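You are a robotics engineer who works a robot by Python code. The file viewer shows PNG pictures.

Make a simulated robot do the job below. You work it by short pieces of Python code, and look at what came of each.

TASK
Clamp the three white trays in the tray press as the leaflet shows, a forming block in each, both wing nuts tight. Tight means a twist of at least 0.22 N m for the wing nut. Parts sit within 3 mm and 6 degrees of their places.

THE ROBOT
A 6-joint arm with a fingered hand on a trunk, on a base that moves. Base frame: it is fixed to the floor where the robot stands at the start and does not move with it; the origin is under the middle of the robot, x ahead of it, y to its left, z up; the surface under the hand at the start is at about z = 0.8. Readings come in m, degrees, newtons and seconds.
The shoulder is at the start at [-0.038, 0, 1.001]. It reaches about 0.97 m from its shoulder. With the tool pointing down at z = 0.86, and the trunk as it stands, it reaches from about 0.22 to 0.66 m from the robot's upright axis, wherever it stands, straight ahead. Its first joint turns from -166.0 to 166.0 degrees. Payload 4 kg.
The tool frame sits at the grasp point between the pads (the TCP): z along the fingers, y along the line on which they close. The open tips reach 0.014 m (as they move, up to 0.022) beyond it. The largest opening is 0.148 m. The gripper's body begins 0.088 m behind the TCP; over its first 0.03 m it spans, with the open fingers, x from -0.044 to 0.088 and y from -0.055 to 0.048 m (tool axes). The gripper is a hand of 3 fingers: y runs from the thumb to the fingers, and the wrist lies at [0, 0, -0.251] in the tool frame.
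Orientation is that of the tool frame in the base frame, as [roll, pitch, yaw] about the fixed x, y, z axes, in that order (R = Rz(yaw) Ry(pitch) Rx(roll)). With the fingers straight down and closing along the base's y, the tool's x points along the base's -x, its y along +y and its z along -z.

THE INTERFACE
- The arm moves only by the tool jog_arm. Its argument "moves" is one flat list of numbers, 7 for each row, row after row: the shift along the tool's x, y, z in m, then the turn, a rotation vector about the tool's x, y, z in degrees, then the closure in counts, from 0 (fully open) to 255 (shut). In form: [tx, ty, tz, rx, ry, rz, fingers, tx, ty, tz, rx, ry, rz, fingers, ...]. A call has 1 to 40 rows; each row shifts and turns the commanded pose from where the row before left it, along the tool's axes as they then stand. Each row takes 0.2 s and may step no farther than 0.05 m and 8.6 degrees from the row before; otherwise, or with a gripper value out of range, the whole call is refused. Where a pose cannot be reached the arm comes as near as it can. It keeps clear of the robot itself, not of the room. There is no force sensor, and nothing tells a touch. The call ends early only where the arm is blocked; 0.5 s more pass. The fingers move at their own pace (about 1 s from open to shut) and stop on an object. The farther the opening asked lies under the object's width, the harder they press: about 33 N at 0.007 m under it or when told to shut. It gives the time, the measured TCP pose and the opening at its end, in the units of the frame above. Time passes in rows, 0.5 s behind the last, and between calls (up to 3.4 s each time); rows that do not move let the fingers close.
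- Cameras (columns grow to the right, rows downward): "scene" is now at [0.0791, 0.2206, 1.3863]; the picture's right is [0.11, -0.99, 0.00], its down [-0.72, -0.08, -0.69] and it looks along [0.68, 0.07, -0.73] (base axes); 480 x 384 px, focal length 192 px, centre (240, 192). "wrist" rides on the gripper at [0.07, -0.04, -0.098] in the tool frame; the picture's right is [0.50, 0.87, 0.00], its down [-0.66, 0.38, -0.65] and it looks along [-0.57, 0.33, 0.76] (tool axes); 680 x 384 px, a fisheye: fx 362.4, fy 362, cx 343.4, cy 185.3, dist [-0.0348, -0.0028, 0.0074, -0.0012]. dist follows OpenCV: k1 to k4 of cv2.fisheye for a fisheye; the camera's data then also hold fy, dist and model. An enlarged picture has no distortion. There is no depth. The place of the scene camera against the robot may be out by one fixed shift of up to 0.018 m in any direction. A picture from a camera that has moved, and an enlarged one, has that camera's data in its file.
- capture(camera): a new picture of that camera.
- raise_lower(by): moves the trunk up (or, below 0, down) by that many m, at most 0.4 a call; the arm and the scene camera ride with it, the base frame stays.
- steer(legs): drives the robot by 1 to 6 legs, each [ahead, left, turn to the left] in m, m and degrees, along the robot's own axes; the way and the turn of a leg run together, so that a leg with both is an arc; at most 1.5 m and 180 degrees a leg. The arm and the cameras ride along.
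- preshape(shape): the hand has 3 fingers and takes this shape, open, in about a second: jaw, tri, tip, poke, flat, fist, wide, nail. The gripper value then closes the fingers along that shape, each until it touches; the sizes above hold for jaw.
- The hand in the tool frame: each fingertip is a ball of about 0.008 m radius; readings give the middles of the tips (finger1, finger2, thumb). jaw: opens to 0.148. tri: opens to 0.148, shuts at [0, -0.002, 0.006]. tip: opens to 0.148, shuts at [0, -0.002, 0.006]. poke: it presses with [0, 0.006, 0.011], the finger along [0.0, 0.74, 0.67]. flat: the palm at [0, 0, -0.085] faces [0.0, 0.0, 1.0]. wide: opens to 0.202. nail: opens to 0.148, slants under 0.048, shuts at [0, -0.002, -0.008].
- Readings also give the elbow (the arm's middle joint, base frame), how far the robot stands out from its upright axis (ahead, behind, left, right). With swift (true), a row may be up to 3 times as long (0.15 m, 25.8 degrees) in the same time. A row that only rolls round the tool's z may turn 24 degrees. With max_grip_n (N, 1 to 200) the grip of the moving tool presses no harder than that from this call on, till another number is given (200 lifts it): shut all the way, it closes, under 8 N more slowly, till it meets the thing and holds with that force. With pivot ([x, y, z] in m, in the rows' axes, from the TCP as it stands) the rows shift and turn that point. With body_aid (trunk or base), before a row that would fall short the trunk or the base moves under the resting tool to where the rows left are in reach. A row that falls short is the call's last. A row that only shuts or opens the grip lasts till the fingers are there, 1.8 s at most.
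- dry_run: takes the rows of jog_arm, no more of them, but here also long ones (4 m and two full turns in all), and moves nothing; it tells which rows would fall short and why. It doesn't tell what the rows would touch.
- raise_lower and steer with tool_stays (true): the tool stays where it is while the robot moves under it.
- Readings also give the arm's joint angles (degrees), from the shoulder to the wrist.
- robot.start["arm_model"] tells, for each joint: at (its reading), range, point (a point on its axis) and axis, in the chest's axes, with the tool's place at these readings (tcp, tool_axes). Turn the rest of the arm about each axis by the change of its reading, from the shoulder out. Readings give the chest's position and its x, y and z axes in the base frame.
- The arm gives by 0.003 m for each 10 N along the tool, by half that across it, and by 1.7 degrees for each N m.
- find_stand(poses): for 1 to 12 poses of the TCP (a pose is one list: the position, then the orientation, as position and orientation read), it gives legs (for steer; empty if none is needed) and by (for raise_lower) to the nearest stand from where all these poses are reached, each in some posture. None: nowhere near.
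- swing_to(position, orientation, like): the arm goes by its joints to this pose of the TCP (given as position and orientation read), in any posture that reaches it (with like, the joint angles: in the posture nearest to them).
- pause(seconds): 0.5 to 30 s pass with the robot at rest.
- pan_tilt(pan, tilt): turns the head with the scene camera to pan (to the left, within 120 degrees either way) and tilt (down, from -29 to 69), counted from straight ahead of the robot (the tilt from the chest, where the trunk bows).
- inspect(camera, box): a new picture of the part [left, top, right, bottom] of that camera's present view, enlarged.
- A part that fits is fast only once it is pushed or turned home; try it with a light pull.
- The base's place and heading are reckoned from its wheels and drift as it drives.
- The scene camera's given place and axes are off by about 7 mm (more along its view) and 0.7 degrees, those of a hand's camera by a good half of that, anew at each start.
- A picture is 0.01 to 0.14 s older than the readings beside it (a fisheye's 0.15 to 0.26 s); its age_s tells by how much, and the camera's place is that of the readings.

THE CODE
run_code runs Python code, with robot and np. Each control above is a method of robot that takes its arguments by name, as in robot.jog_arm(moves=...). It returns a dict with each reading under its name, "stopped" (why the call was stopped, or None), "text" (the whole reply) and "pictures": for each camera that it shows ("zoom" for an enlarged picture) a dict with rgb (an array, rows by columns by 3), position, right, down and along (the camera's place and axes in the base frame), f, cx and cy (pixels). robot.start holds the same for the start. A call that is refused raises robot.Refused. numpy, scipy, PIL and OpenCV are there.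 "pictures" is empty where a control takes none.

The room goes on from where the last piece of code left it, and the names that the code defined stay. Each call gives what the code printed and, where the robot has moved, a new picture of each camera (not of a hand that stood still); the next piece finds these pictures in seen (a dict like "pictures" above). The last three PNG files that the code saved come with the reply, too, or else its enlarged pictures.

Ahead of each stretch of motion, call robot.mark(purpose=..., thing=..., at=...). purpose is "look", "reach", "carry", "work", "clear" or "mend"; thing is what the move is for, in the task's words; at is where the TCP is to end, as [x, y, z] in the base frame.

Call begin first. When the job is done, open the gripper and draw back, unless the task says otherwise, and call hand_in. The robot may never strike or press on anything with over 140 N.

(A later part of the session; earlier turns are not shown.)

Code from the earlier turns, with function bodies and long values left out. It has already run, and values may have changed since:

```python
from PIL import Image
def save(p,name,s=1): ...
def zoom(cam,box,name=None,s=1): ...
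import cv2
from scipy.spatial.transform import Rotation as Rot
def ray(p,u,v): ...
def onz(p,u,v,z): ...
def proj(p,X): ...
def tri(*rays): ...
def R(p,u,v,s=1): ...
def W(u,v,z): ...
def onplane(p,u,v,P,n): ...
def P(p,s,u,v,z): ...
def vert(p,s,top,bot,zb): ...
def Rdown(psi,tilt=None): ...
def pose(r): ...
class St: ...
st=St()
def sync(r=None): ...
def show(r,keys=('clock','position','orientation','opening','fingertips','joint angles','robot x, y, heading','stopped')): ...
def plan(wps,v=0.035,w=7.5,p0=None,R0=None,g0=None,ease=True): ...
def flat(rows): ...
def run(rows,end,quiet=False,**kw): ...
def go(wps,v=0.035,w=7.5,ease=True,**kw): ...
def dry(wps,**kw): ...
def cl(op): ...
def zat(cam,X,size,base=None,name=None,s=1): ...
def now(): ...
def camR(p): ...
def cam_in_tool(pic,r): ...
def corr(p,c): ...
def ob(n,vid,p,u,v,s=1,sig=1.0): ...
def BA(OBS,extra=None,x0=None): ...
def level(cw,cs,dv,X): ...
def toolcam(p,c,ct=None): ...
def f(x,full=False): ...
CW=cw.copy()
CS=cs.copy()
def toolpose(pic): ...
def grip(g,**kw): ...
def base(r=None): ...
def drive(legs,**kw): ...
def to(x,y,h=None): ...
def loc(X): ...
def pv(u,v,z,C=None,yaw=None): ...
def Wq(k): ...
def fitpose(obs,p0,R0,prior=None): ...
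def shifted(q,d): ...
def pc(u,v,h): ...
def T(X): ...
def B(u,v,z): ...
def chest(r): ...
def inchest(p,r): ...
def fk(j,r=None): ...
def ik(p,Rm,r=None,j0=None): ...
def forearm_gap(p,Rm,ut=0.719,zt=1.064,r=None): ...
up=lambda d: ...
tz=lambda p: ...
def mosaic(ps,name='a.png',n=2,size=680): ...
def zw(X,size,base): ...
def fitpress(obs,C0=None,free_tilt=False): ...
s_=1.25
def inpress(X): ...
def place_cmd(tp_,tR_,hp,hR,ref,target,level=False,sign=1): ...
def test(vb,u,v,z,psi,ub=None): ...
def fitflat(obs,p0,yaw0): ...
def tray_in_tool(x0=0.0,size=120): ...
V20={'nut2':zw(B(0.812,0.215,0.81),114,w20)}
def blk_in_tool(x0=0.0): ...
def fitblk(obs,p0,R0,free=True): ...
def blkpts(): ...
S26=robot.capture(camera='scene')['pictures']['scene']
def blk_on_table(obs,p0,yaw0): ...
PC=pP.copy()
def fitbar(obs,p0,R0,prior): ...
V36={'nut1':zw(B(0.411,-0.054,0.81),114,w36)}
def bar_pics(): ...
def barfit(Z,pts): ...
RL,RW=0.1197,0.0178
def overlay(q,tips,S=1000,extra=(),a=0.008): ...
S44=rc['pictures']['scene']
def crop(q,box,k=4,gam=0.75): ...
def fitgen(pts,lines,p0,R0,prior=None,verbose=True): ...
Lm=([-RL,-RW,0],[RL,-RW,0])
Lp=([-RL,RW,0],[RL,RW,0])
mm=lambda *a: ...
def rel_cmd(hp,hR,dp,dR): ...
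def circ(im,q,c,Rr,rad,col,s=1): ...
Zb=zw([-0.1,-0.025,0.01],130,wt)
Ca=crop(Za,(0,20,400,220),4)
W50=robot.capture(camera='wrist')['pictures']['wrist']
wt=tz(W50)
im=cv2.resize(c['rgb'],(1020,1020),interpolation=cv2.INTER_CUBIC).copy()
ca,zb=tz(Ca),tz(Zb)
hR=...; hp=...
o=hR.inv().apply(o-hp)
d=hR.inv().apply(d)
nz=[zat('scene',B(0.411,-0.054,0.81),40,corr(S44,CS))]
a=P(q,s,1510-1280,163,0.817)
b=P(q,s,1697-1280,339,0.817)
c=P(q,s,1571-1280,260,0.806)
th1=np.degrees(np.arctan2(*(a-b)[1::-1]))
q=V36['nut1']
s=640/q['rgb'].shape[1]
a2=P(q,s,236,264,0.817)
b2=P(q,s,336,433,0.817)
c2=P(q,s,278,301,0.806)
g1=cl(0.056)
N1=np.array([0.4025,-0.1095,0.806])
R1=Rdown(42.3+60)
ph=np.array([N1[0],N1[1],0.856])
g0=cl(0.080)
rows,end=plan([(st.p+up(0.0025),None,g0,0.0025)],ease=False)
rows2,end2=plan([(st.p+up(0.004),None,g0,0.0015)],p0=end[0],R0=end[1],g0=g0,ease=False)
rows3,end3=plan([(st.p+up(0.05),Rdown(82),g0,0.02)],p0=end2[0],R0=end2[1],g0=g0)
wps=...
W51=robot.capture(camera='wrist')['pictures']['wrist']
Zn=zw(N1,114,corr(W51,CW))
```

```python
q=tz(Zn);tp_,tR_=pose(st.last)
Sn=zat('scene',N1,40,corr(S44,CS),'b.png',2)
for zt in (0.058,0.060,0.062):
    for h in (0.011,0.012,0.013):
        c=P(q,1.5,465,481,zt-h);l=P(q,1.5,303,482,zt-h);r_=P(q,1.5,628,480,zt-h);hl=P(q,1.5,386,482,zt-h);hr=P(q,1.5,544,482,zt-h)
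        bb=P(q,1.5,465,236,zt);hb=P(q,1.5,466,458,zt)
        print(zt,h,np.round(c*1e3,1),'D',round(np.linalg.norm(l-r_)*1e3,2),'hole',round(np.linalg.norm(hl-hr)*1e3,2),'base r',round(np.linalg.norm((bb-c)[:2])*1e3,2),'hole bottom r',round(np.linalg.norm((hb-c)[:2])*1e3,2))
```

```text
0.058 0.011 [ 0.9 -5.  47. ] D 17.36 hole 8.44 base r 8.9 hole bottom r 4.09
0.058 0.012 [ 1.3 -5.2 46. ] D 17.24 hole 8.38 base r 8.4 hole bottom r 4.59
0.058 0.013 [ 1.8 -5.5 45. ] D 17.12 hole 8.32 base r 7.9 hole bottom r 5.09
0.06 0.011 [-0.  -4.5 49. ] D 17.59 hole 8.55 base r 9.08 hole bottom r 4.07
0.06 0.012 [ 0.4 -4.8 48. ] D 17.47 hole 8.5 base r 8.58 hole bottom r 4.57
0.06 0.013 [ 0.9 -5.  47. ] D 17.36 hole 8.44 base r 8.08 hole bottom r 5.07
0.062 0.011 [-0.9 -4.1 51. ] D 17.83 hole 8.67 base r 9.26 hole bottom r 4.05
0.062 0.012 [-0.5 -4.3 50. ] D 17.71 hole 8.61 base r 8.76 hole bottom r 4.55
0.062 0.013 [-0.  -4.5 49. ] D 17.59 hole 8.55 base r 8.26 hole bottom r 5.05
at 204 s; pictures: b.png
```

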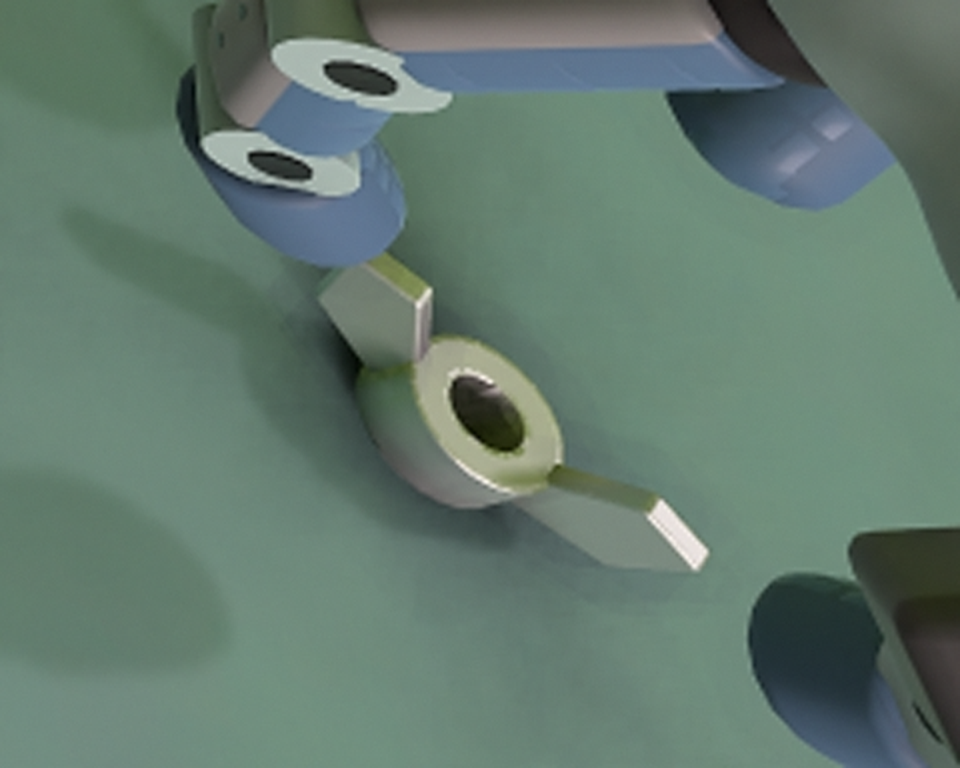

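```python
zt=0.060;NH=0.0114
c=P(q,1.5,465,481,zt-NH);print(c)
for h in (0.020,0.022,0.024,0.026):
    a=[P(q,1.5,*uv,zt-h) for uv in [(48,538),(190,551),(190,610),(50,598),(878,521),(734,541),(734,602),(878,585)]]
    m=np.mean(a,0);d=np.mean(a[4:],0)-np.mean(a[:4],0);print(h,np.round((m-c)*1e3,1),np.degrees(np.arctan2(d[1],d[0])))
al=np.arctan2(d[1],d[0]);e=np.array([np.cos(al),np.sin(al),0]);n=np.array([np.sin(al),-np.cos(al),0])
for nm,uv in dict(outer_top=(48,538),inner_top=(190,551),outer_low=(126,420),root_low=(308,381),root_top=(308,455),outer_topR=(878,521),inner_topR=(734,541),outer_lowR=(800,408),root_lowR=(620,374),root_topR=(618,449)).items():
    X=onplane(q,uv[0]/1.5,uv[1]/1.5,c+n*0.00175,n);print(nm,round((X-c)@e*1e3,1),round((zt-X[2])*1e3,1))
print((a[3]-a[0])*1e3)
```

```text
[ 0.0002 -0.0046  0.0486]
0.02 [-0.6  0.2 -8.6] 59.1942548823071
0.022 [  0.4  -0.3 -10.6] 59.1942548823071
0.024 [  1.3  -0.8 -12.6] 59.1942548823071
0.026 [  2.3  -1.3 -14.6] 59.19425488230711
outer_top -21.3 20.4
inner_top -13.9 22.1
outer_low -18.6 6.9
root_low -8.8 2.5
root_top -8.4 11.6
outer_topR 21.3 20.2
inner_topR 13.8 22.0
outer_lowR 18.3 7.0
root_lowR 8.6 2.3
root_topR 8.2 11.5
[-2.9798  1.4361  0.    ]
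at 204 s; pictures: none, as the robot has not moved
```

```python
d=st.R.apply([c[0],c[1],0]);Rn=st.R*Rot.from_euler('z',-0.8,degrees=True)
pn=st.p+d-up(0.038)
robot.mark(purpose='reach',thing='wing nut',at=[float(x) for x in pn])
r=go([(st.p+d-up(0.012),Rn,cl(0.050),0.01),(pn+up(0.005),Rn,cl(0.046),0.01),(pn,Rn,cl(0.046),0.004)])
W52=robot.capture(camera='wrist')['pictures']['wrist'];wt=tz(W52)
NUTBOX=[262,72,432,242]
Zn=zoom('wrist',NUTBOX);mosaic([Zn],'a.png',n=1,size=1020)
Sn=zat('scene',N1,40,corr(S44,CS),'b.png',2)
```

```text
{'clock': 206.1, 'position': [0.3977, -0.112, 0.818], 'orientation': [-179.8, 0.2, 103.0], 'opening': 0.0455, 'fingertips': [[0.0273, 0.015, 0.0066], [-0.0276, 0.015, 0.0058], [0.0002, -0.0309, 0.0059]], 'joint angles': [50.5, 43.5, 0.0, 124.6, 17.1, 9.9, -79.7], 'robot x, y, heading': [0.1562, 0.1912, 0.5], 'stopped': None}
  err mm [-0.2 -1.7  0. ] deg [-0.24  0.15 -0.1 ]
at 206 s; pictures: scene, wrist, a.png, b.png
```

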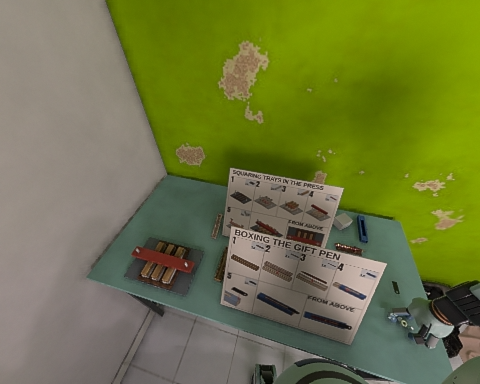

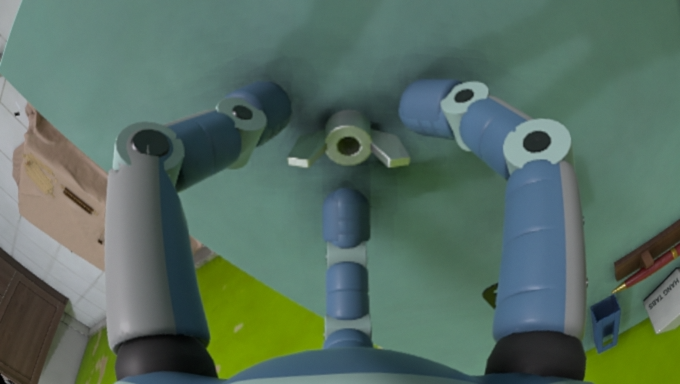

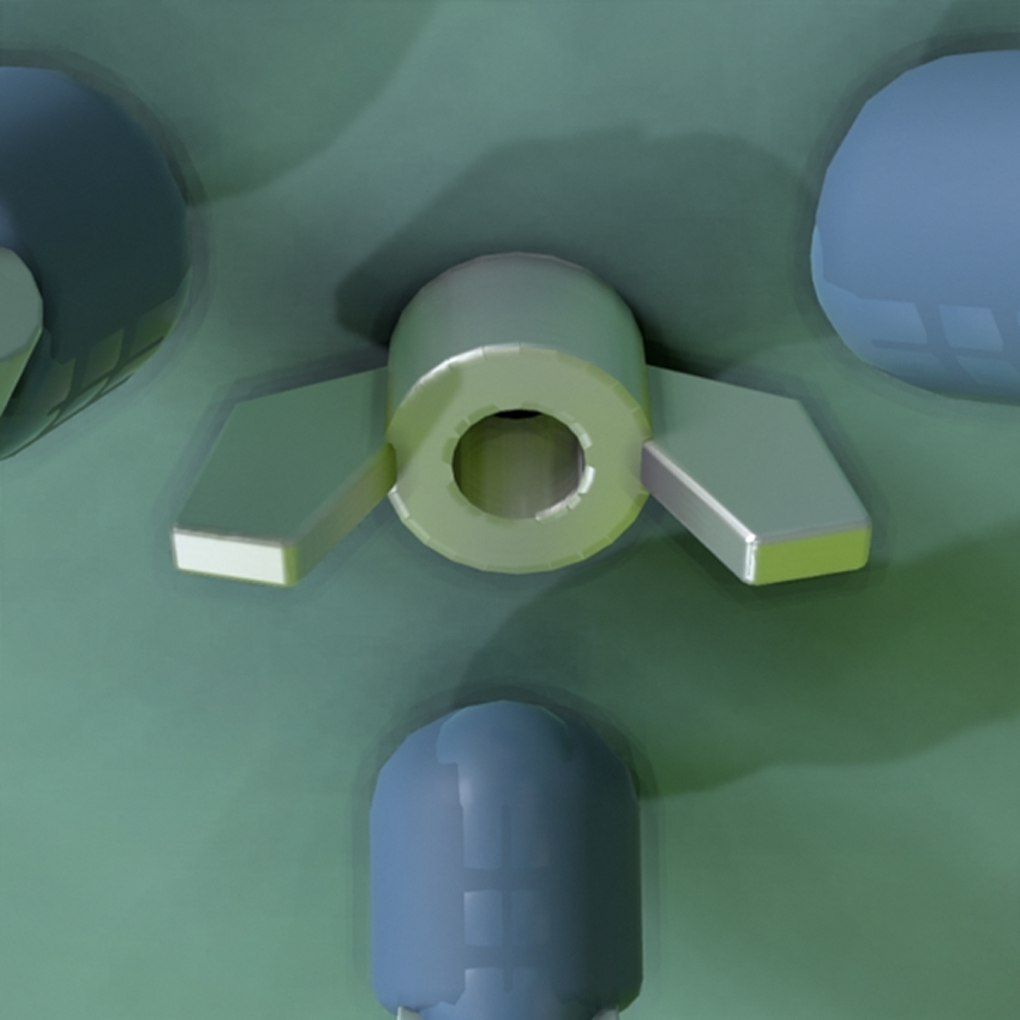

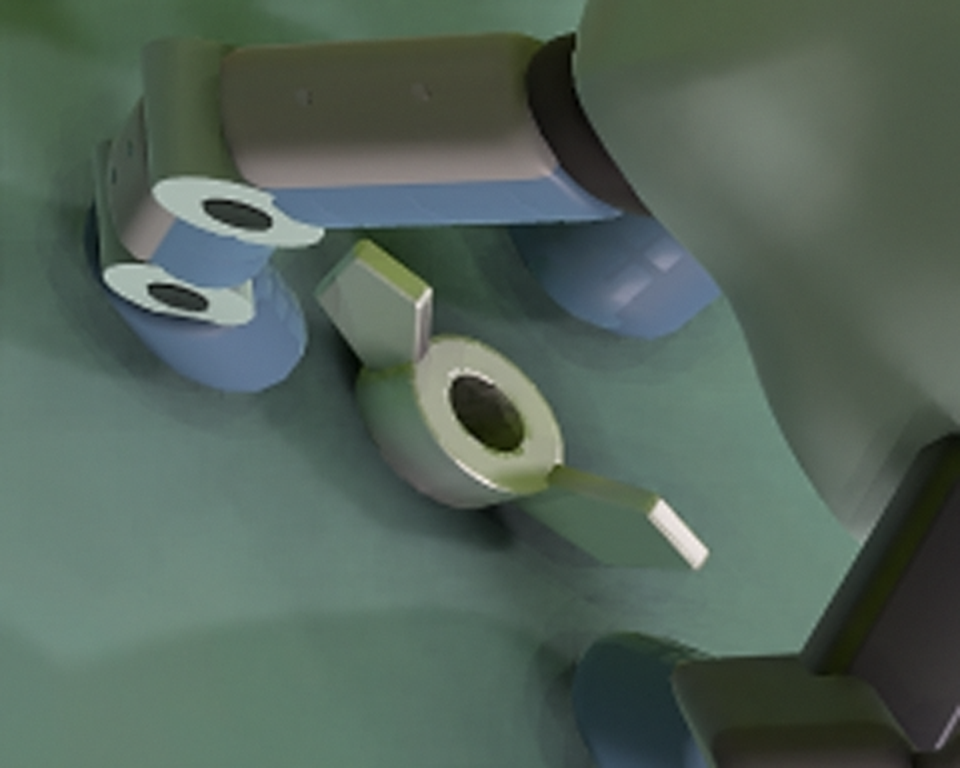

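```python
NM=dict(c=(0,0,11.4),otL=(-21.3,-1.7,20.3),itL=(-13.85,-1.7,22),olL=(-18.45,-1.7,6.95),itLf=(-13.85,1.7,22),otR=(21.3,-1.7,20.3),itR=(13.85,-1.7,22),olR=(18.45,-1.7,6.95),itRf=(13.85,1.7,22),otLf=(-21.3,1.7,20.3),otRf=(21.3,1.7,20.3))
# nut axes: x along the wings (picture right), y away from the camera, z up (so in the tool frame z is reversed)
RN0=Rot.from_matrix(np.array([[0.5,np.sqrt(3)/2,0],[-np.sqrt(3)/2,0.5,0],[0,0,1.]]).T)
def fitnut(q,s,pts,p0=(0,0,0.022),R0=None,tp=0.1,k=1.0):
    p,Rr=fitgen([(q,s,*uv,np.array(NM[n_])*[1,1,-1]*1e-3*k,1.5) for n_,uv in pts.items()],[],np.array(p0,float),R0 or RN0,prior=[0.05,0.05,0.05,tp,tp,3])
    print('nut base',np.round(p*1e3,2),'tilt/yaw',np.round(np.degrees((Rr*RN0.inv()).as_rotvec()),2));return p,Rr
pts=dict(c=(520,461),otL=(171,527),itL=(296,545),olL=(235,402),itLf=(296,587),otR=(872,521),itR=(750,540),olR=(797,398),itRf=(750,586))
npos,nR=fitnut(tz(Zn),1.5,pts,tp=0.005)
npos,nR=fitnut(tz(Zn),1.5,pts,tp=0.1)
fitnut(q,1.5,dict(c=(465,481),otL=(48,538),itL=(190,551),olL=(126,420),itLf=(190,610),otR=(878,521),itR=(734,541),olR=(800,408),itRf=(734,602)),(0,0,0.06),tp=0.005)
mosaic([zw([-0.027,0.015,0.02],114,wt),zw([0,-0.031,0.02],114,wt),zw([0.027,0.015,0.02],114,wt)],'a.png',n=3,size=600)
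```

```text
res [-0.4  0.7  0.2 -0.2 -1.6 -1.   0.9  1.1 -0.  -0.   0.1  0.1  1.2 -0.4  0.7  1.  -0.8 -1.1  0.  -0.  -0.   1.1  0.6 -0. ]
nut base [ 1.27 -0.13 21.04] tilt/yaw [ 0.32  0.16 -0.06]
res [-0.7  0.1  0.5  0.3 -1.1 -0.4  0.3 -0.   0.4  0.3 -0.1  0.5  1.4  0.2  0.1  0.  -0.8 -0.9  0.  -0.  -0.   0.2  0.2  0. ]
nut base [ 1.43 -0.38 21.15] tilt/yaw [1.3  0.89 0.31]
res [-0.5 -0.2 -0.9 -0.2 -0.6 -0.1 -0.   0.2  2.   0.3 -0.   0.6  0.1 -0.   0.8 -0.1 -0.8 -0.5  0.  -0.1 -0.   0.1 -0.2 -0. ]
nut base [ 0.33 -4.81 59.59] tilt/yaw [ 0.03 -0.05 -0.82]
at 206 s; pictures: a.png
```

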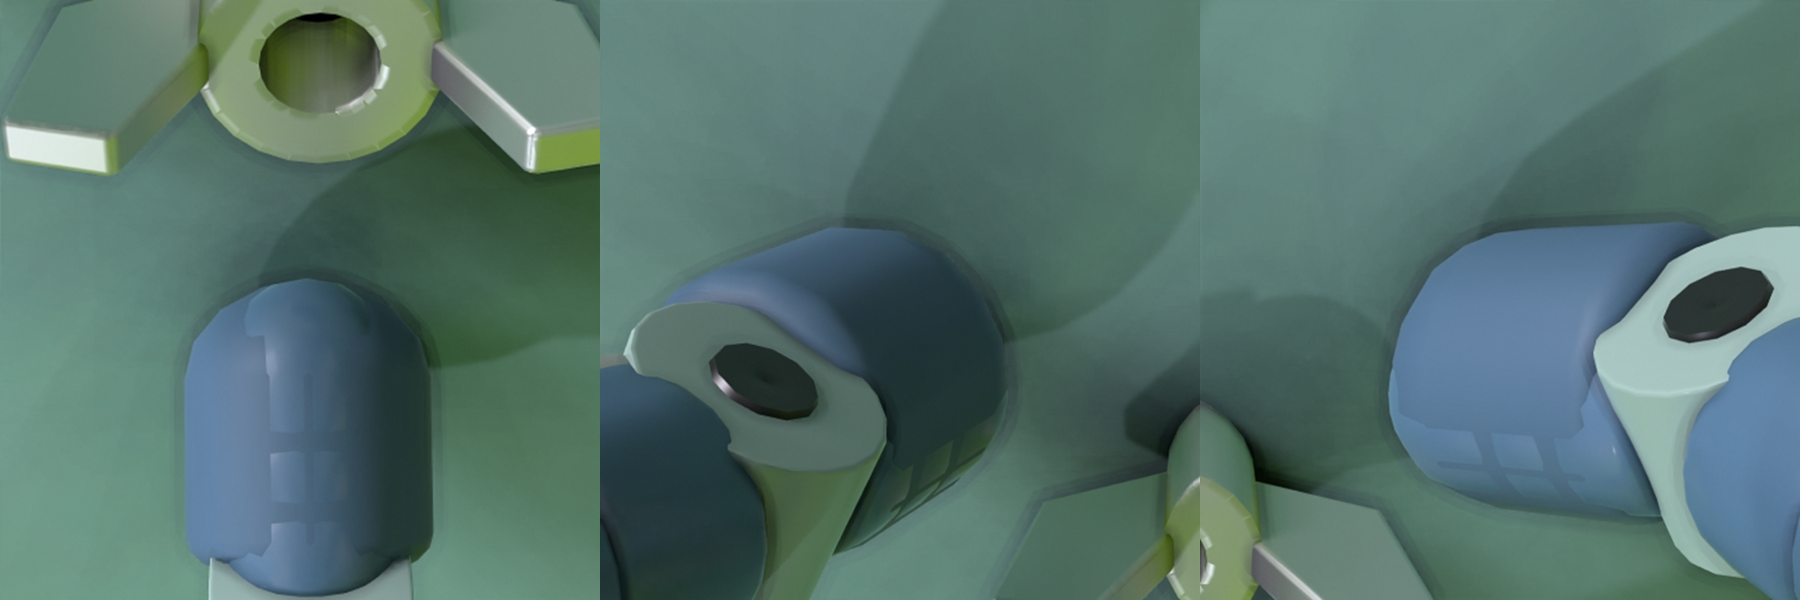

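```python
pn=st.p-up(0.0025)+st.R.apply([0,0.0004,0])
robot.mark(purpose='reach',thing='wing nut',at=[float(x) for x in pn])
r=go([(pn,None,st.g,0.003)],ease=False)
Zn=zoom('wrist',NUTBOX);mosaic([Zn],'a.png',n=1,size=1020)
Sn=zat('scene',N1,40,corr(S44,CS),'b.png',2)
```

```text
{'clock': 206.8, 'position': [0.3987, -0.1112, 0.8151], 'orientation': [-179.8, 0.2, 103.0], 'opening': 0.0452, 'fingertips': [[0.0273, 0.015, 0.0066], [-0.0276, 0.015, 0.0058], [0.0002, -0.0309, 0.0059]], 'joint angles': [50.5, 43.7, 0.0, 124.6, 17.7, 9.7, -80.3], 'robot x, y, heading': [0.1562, 0.1913, 0.5], 'stopped': None}
  err mm [ 0.4 -1.  -0.4] deg [-0.24  0.15 -0.1 ]
at 207 s; pictures: scene, wrist, a.png, b.png
```

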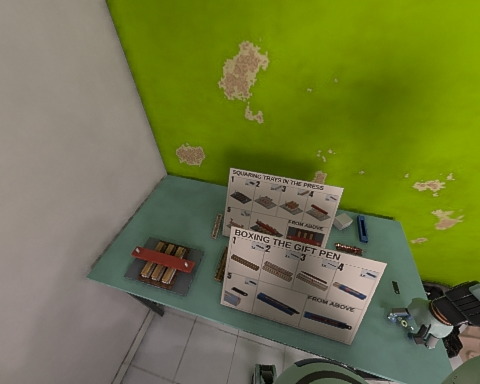

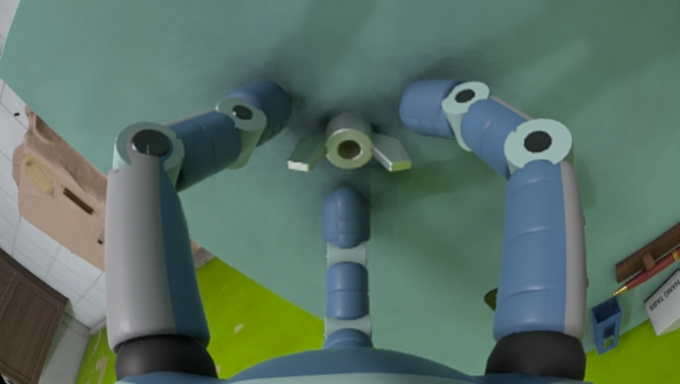

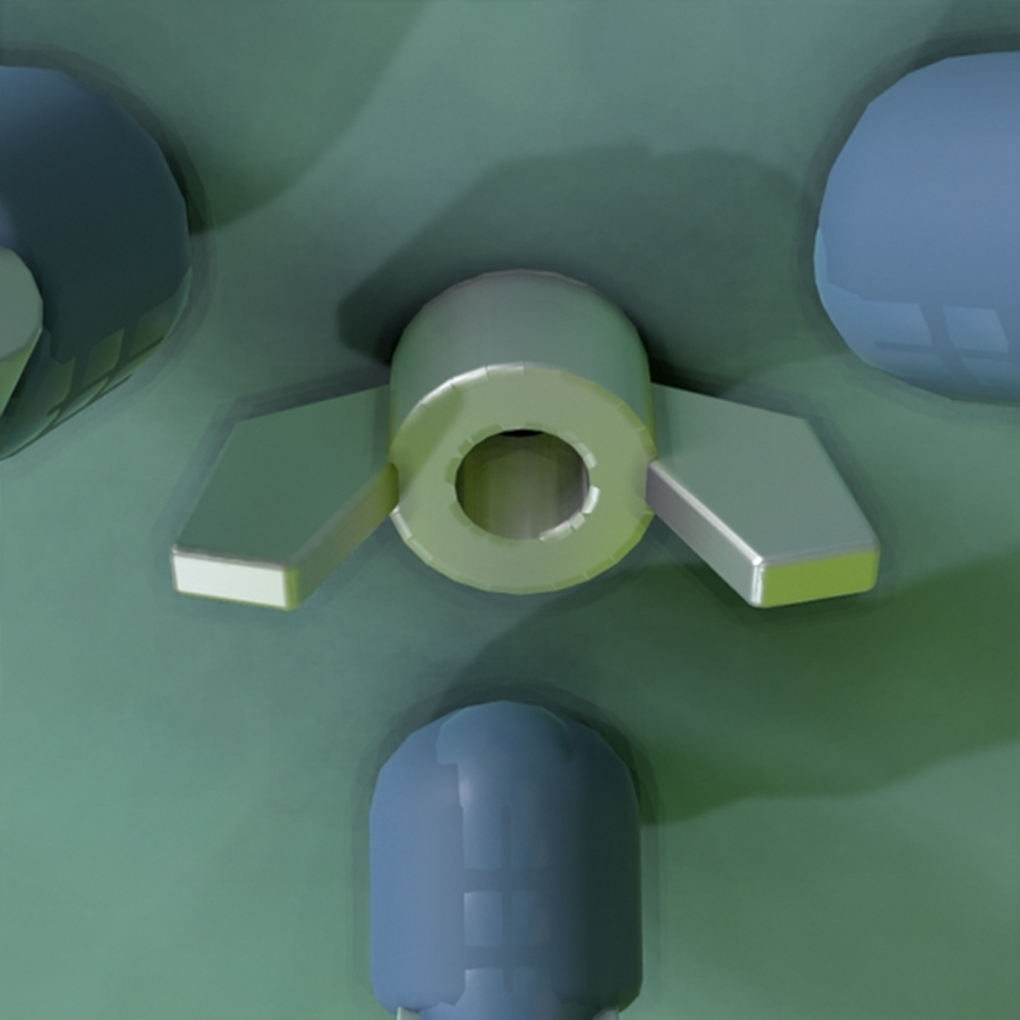

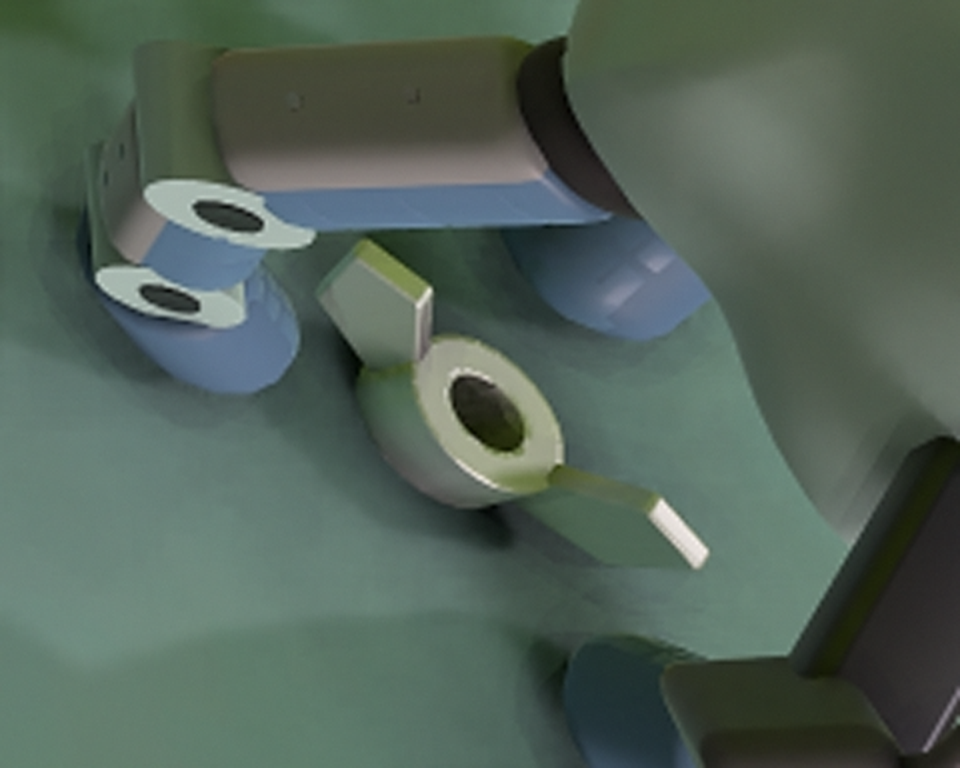

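```python
r=grip(255,max_grip_n=5)
r=robot.pause(seconds=0.5);st.last=r;show(r)
Zn=zoom('wrist',NUTBOX);mosaic([Zn],'a.png',n=1,size=1020)
Sn=zat('scene',N1,40,corr(S44,CS),'b.png',2)
```

```text
{'clock': 207.5, 'position': [0.3962, -0.1099, 0.8148], 'orientation': [-179.7, 0.2, 103.0], 'opening': 0.0282, 'fingertips': [[0.0212, 0.0117, 0.0062], [-0.0197, 0.0116, 0.0057], [0.0002, -0.0221, 0.0061]], 'joint angles': [50.5, 43.7, 0.0, 124.6, 16.9, 9.7, -79.6], 'robot x, y, heading': [0.1562, 0.1912, 0.5], 'stopped': None}
  err mm [-2.1  0.3 -0.7] deg [-0.26  0.25 -0.1 ] 
{'clock': 208.0, 'position': [0.3966, -0.1101, 0.8149], 'orientation': [-179.7, 0.3, 103.0], 'opening': 0.013, 'fingertips': [[0.0155, 0.0079, 0.006], [-0.0142, 0.008, 0.0057], [0.0002, -0.0144, 0.0058]], 'joint angles': [50.5, 43.7, 0.0, 124.6, 16.8, 9.7, -79.5], 'robot x, y, heading': [0.1562, 0.1912, 0.6], 'stopped': None}
at 208 s; pictures: scene, wrist, a.png, b.png
```

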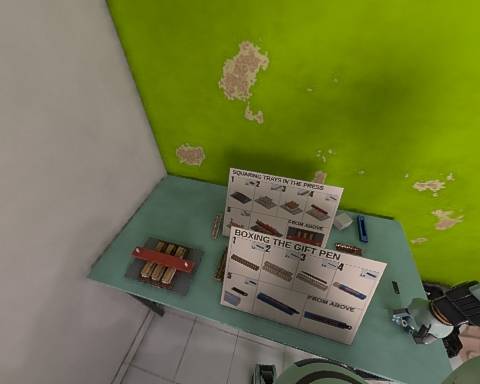

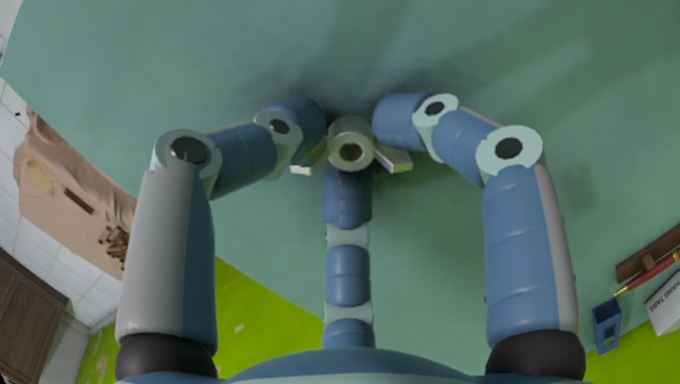

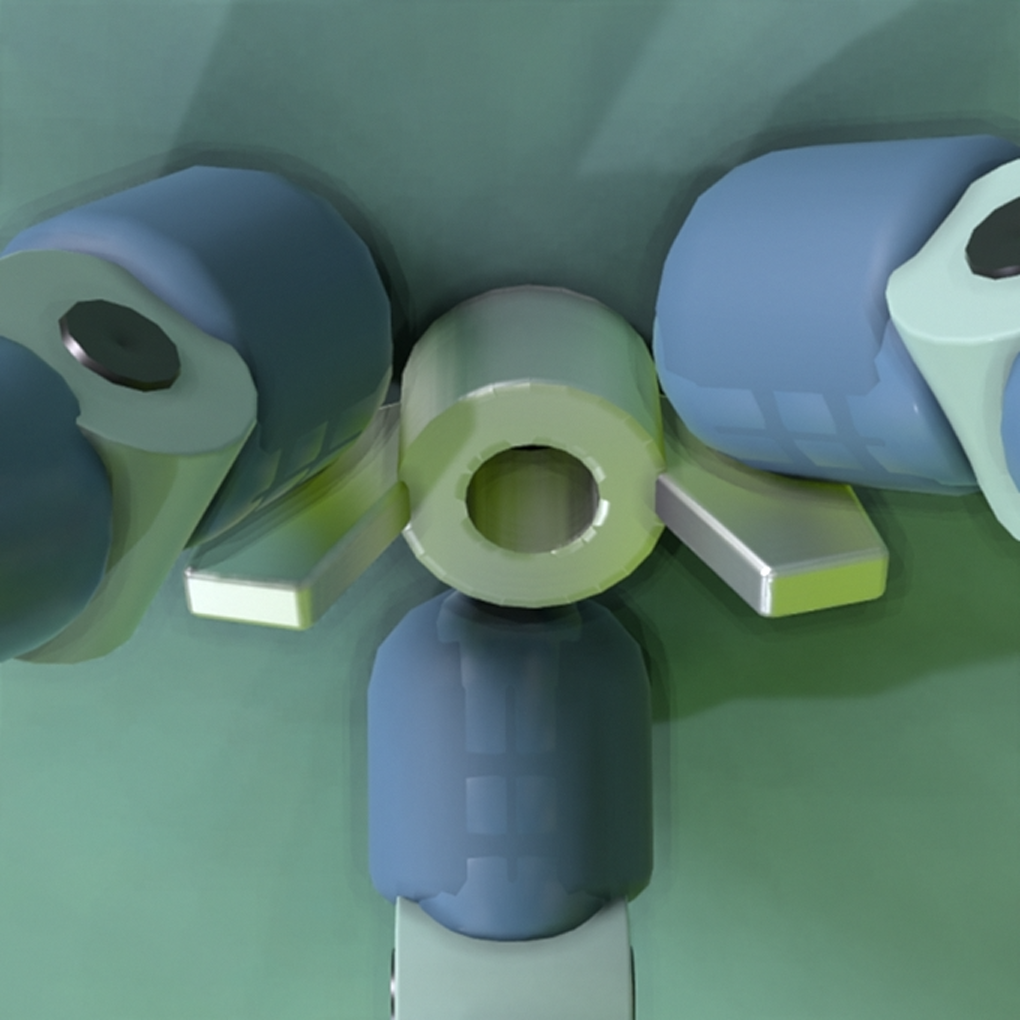

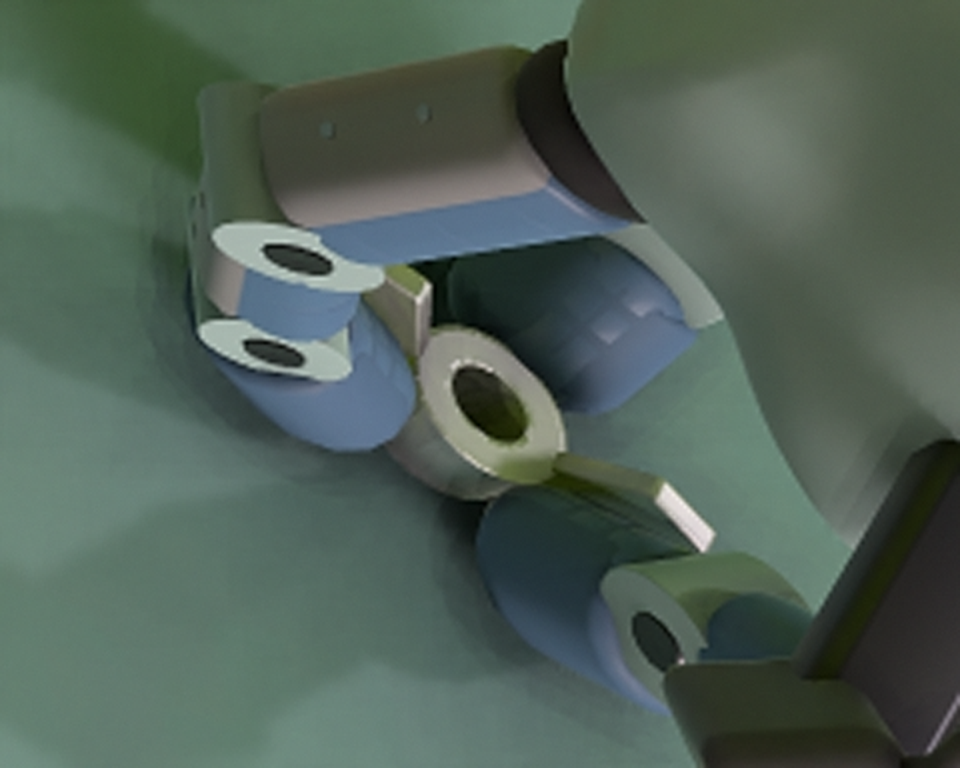

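```python
robot.mark(purpose='carry',thing='wing nut',at=[float(x) for x in st.p+up(0.04)])
rows,end=plan([(st.p+up(0.008),None,255,0.004),(st.p+up(0.04),None,255,0.012)])
r=run([[0,0,0,0,0,0,255]]*2+rows,end)
Zn=zoom('wrist',NUTBOX);mosaic([Zn],'a.png',n=1,size=1020)
```

```text
{'clock': 209.9, 'position': [0.3956, -0.1106, 0.8547], 'orientation': [-179.8, 0.3, 103.0], 'opening': 0.0119, 'fingertips': [[0.0127, 0.0063, 0.0057], [-0.0142, 0.008, 0.0057], [-0.0004, -0.0116, 0.0053]], 'joint angles': [50.8, 37.4, 0.0, 126.3, 12.0, 14.1, -74.9], 'robot x, y, heading': [0.1562, 0.1912, 0.5], 'stopped': None}
  err mm [-2.7 -0.4 -0.8] deg [-0.34  0.13 -0.1 ]
at 210 s; pictures: scene, wrist, a.png
```

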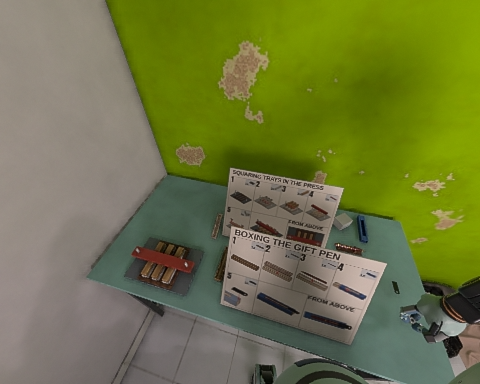

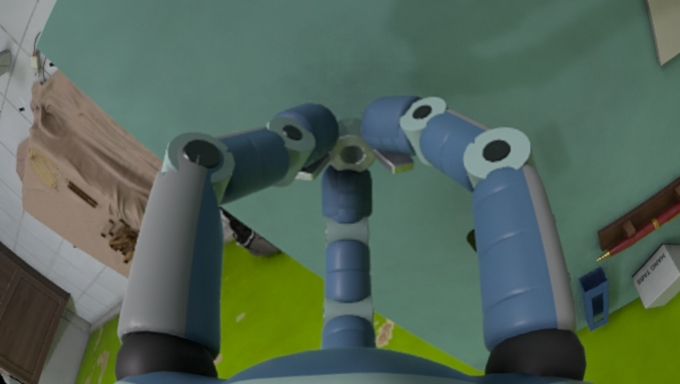

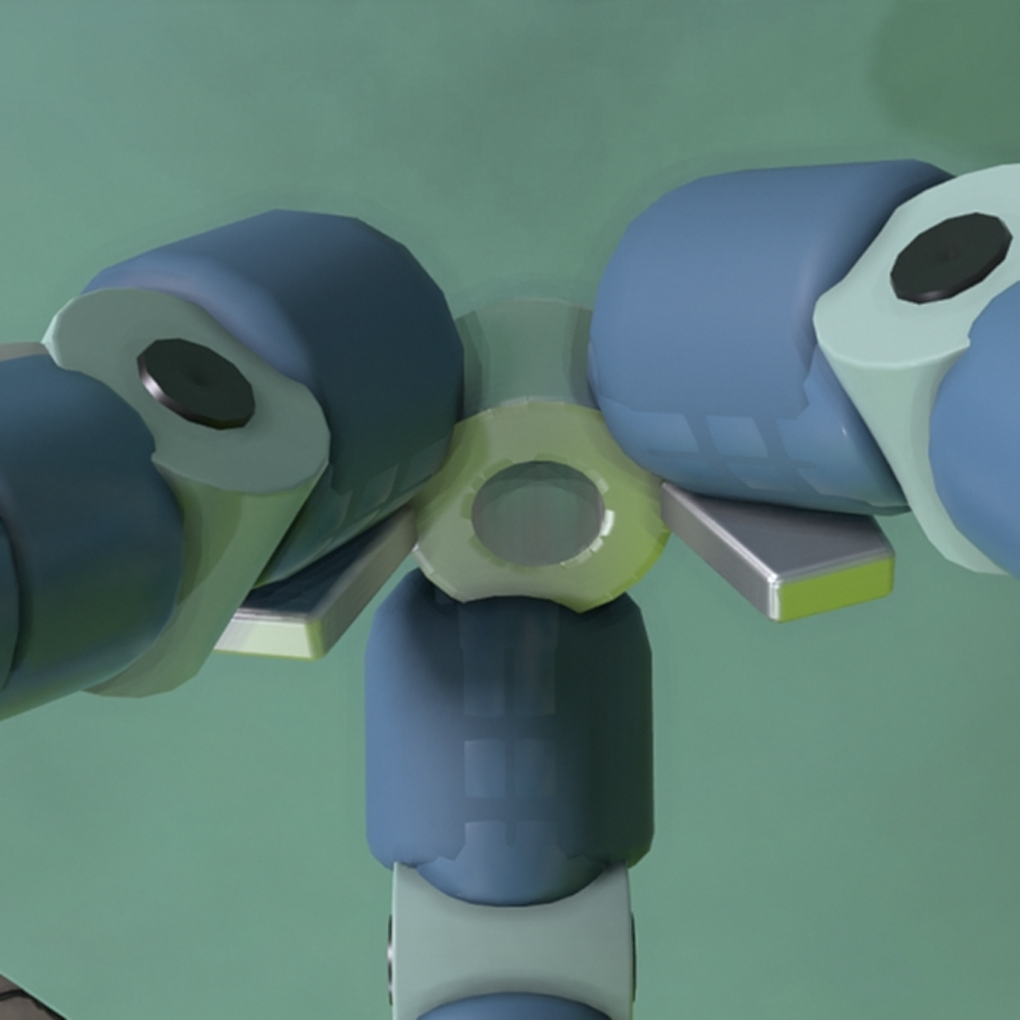

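```python
NM['bn']=(0,-8.8,0);NM['tn']=(0,-8.8,11.4);KN=1.018
npos,nR=fitnut(tz(Zn),1.5,dict(c=(538,513),itL=(320,617),itLf=(320,658),otR=(893,555),itR=(776,581),itRf=(776,621),otRf=(893,594),bn=(528,298),tn=(533,397)),tp=0.2,k=KN)
def nutdraw(im,q,s,p,Rr,col=(255,255,0),k=None):
    k=k or KN
    circ(im,q,p,Rr,0.0088*k,col,s);circ(im,q,p+Rr.apply([0,0,-0.0114*k]),Rr,0.0088*k,col,s);circ(im,q,p+Rr.apply([0,0,-0.0114*k]),Rr,0.00425*k,col,s)
    for sx in (1,-1):
        for y in (1.7,-1.7):
            X=np.array([[sx*a,y,-b] for a,b in [(8.7,2.4),(18.45,6.95),(21.3,20.3),(13.85,22),(8.3,11.5)]])*1e-3*k
            cv2.polylines(im,[(proj(q,p+Rr.apply(X))*s*16).astype(np.int32)],False,col,1,cv2.LINE_AA,4)
im=cv2.resize(Zn['rgb'].astype(np.uint8),(1020,1020),interpolation=cv2.INTER_CUBIC).copy();nutdraw(im,tz(Zn),1.5,npos,nR);Image.fromarray(im).save('a.png')
SR=pv(0,-0.1,0.803+0.0645);SL=pv(0,0.1,0.803+0.0645);print(SR,SL,T(SR))
for psi in (-70,-60,-50,300,290):
    print(psi,ik(SR+up(0.02),Rdown(psi),j0=[-50,50,0,80,-3,55,-160])[0])
```

```text
res [ 1.  -0.8 -1.3 -0.7  2.  -0.6  1.2 -0.7 -0.2 -0.1 -0.5  1.  -0.1  0.9 -1.4  0.2 -0.9  0.9 -0.   0.1 -0.   0.2  0.1 -0. ]
nut base [-1.01  2.66 21.09] tilt/yaw [ 1.84  1.56 -4.55]
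[0.4785 0.6302 0.8675] [0.5064 0.8283 0.8675] [0.3813 0.6934 0.8675]
-70 [ -52.6729   46.4023    0.       93.4319   -5.0223   37.9094 -142.8715]
-60 [ -52.6732   46.4017    0.       93.4332   -5.0225   37.9087 -152.8711]
-50 [ -52.6734   46.4011    0.       93.4346   -5.0226   37.9079 -162.8707]
300 [ -52.6732   46.4017    0.       93.4332   -5.0225   37.9087 -152.8711]
290 [ -52.6729   46.4023    0.       93.4319   -5.0223   37.9094 -142.8715]
at 210 s; pictures: a.png
```

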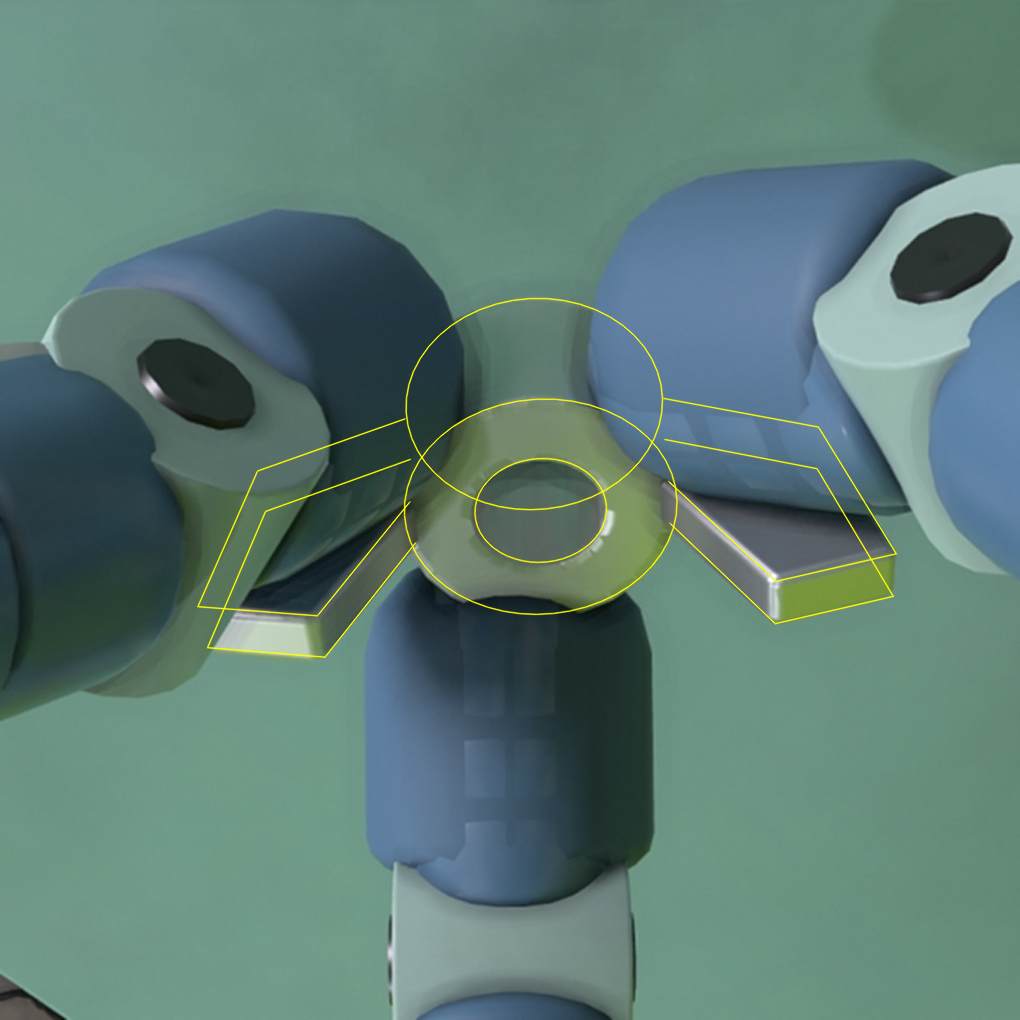

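```python
Rs=Rdown(308)
ph=SR+up(0.016+0.021)-Rs.apply([npos[0],npos[1],0])
wps=[(B(0.415,-0.045,1.00),Rdown(128),255),(B(0.43,-0.02,1.09),Rdown(145),255),(B(0.48,0.10,1.135),Rdown(170),255),(B(0.49,0.50,1.135),Rdown(243),255),(B(0.41,0.675,1.09),Rdown(280),255),(ph+up(0.06),Rdown(305),255),(ph,Rs,255,0.025)]
rows,end=plan(wps,v=0.042,w=8);print(len(rows));print(robot.dry_run(moves=flat(rows))['text'])
robot.mark(purpose='carry',thing='wing nut',at=[float(x) for x in ph])
r=run(rows,end)
W53=robot.capture(camera='wrist')['pictures']['wrist'];wt=tz(W53)
Zn=zoom('wrist',NUTBOX);Zw=zoom('wrist',[200,0,500,260]);mosaic([Zn],'a.png',n=1,size=1020);mosaic([Zw],'b.png',n=1,size=1360)
```

```text
30
every row is in reach
fingertips at the last pose, as now bent (base frame): [[0.482, 0.617, 0.898], [0.465, 0.637, 0.898], [0.489, 0.638, 0.898]]
{'clock': 216.3, 'position': [0.4806, 0.6313, 0.8994], 'orientation': [179.9, 0.1, -52.1], 'opening': 0.0115, 'fingertips': [[0.0129, 0.0061, 0.0059], [-0.0136, 0.0071, 0.0068], [-0.0004, -0.0116, 0.0053]], 'joint angles': [-52.5, 45.1, 0.0, 93.1, -4.6, 39.6, -161.3], 'robot x, y, heading': [0.1562, 0.1913, 0.5], 'stopped': None}
  err mm [-0.6  0.2 -5.1] deg [ 0.02  0.14 -0.1 ]
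at 216 s; pictures: scene, wrist, a.png, b.png
```

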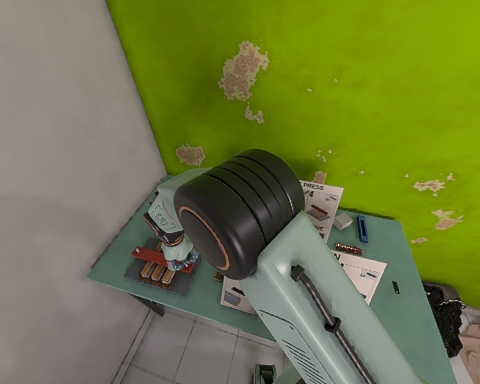

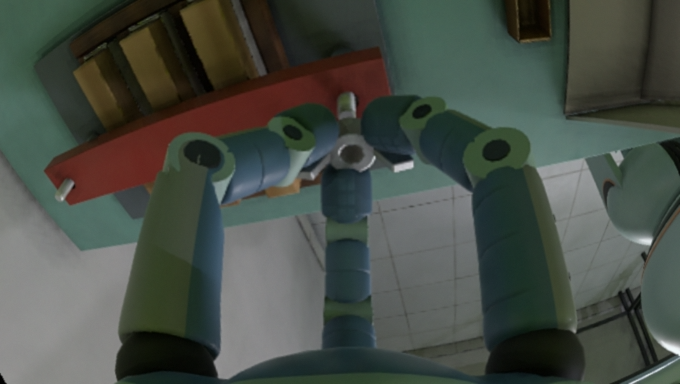

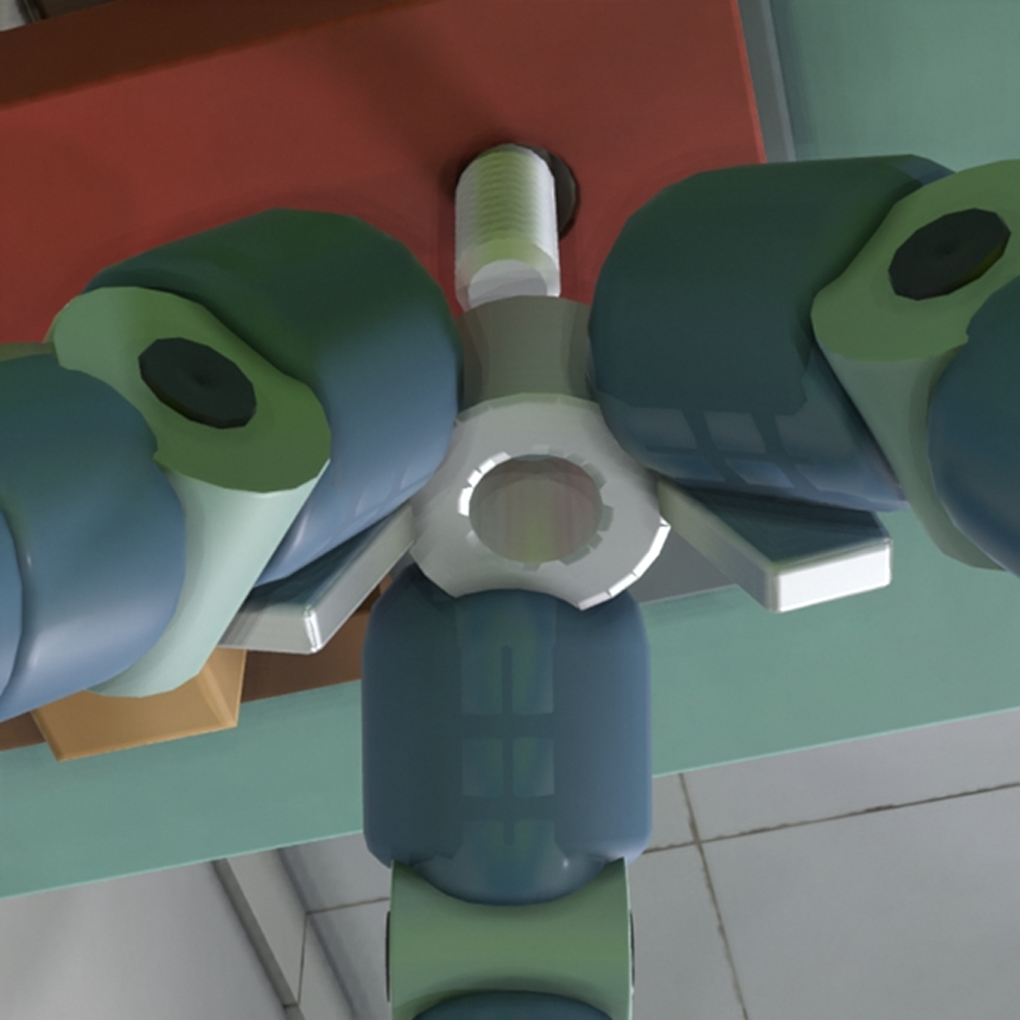

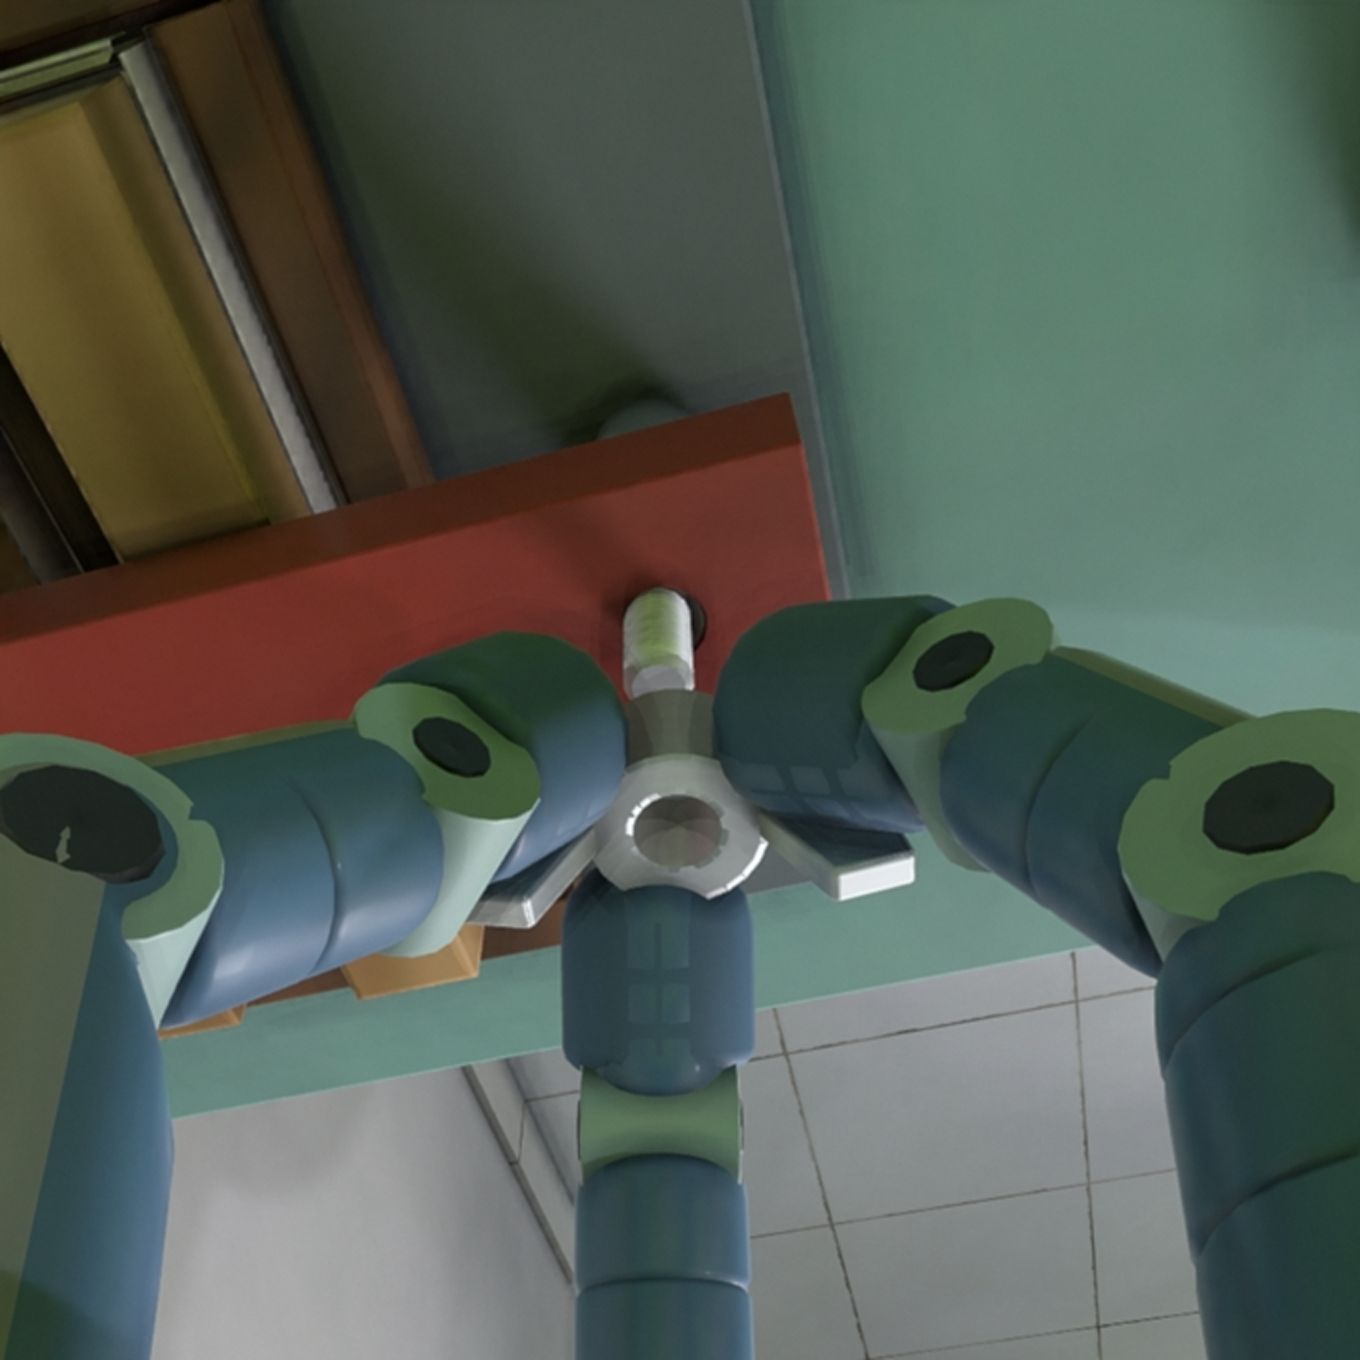

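```python
Zl=zoom('wrist',[10,120,124,234]);Zs=zoom('wrist',[290,50,404,164])
mosaic([Zl,Zs],'a.png',size=850)
Sn=zat('scene',SR+up(0.01),80,corr(S26,CS),'b.png',3)
```

```text
at 216 s; pictures: a.png, b.png
```

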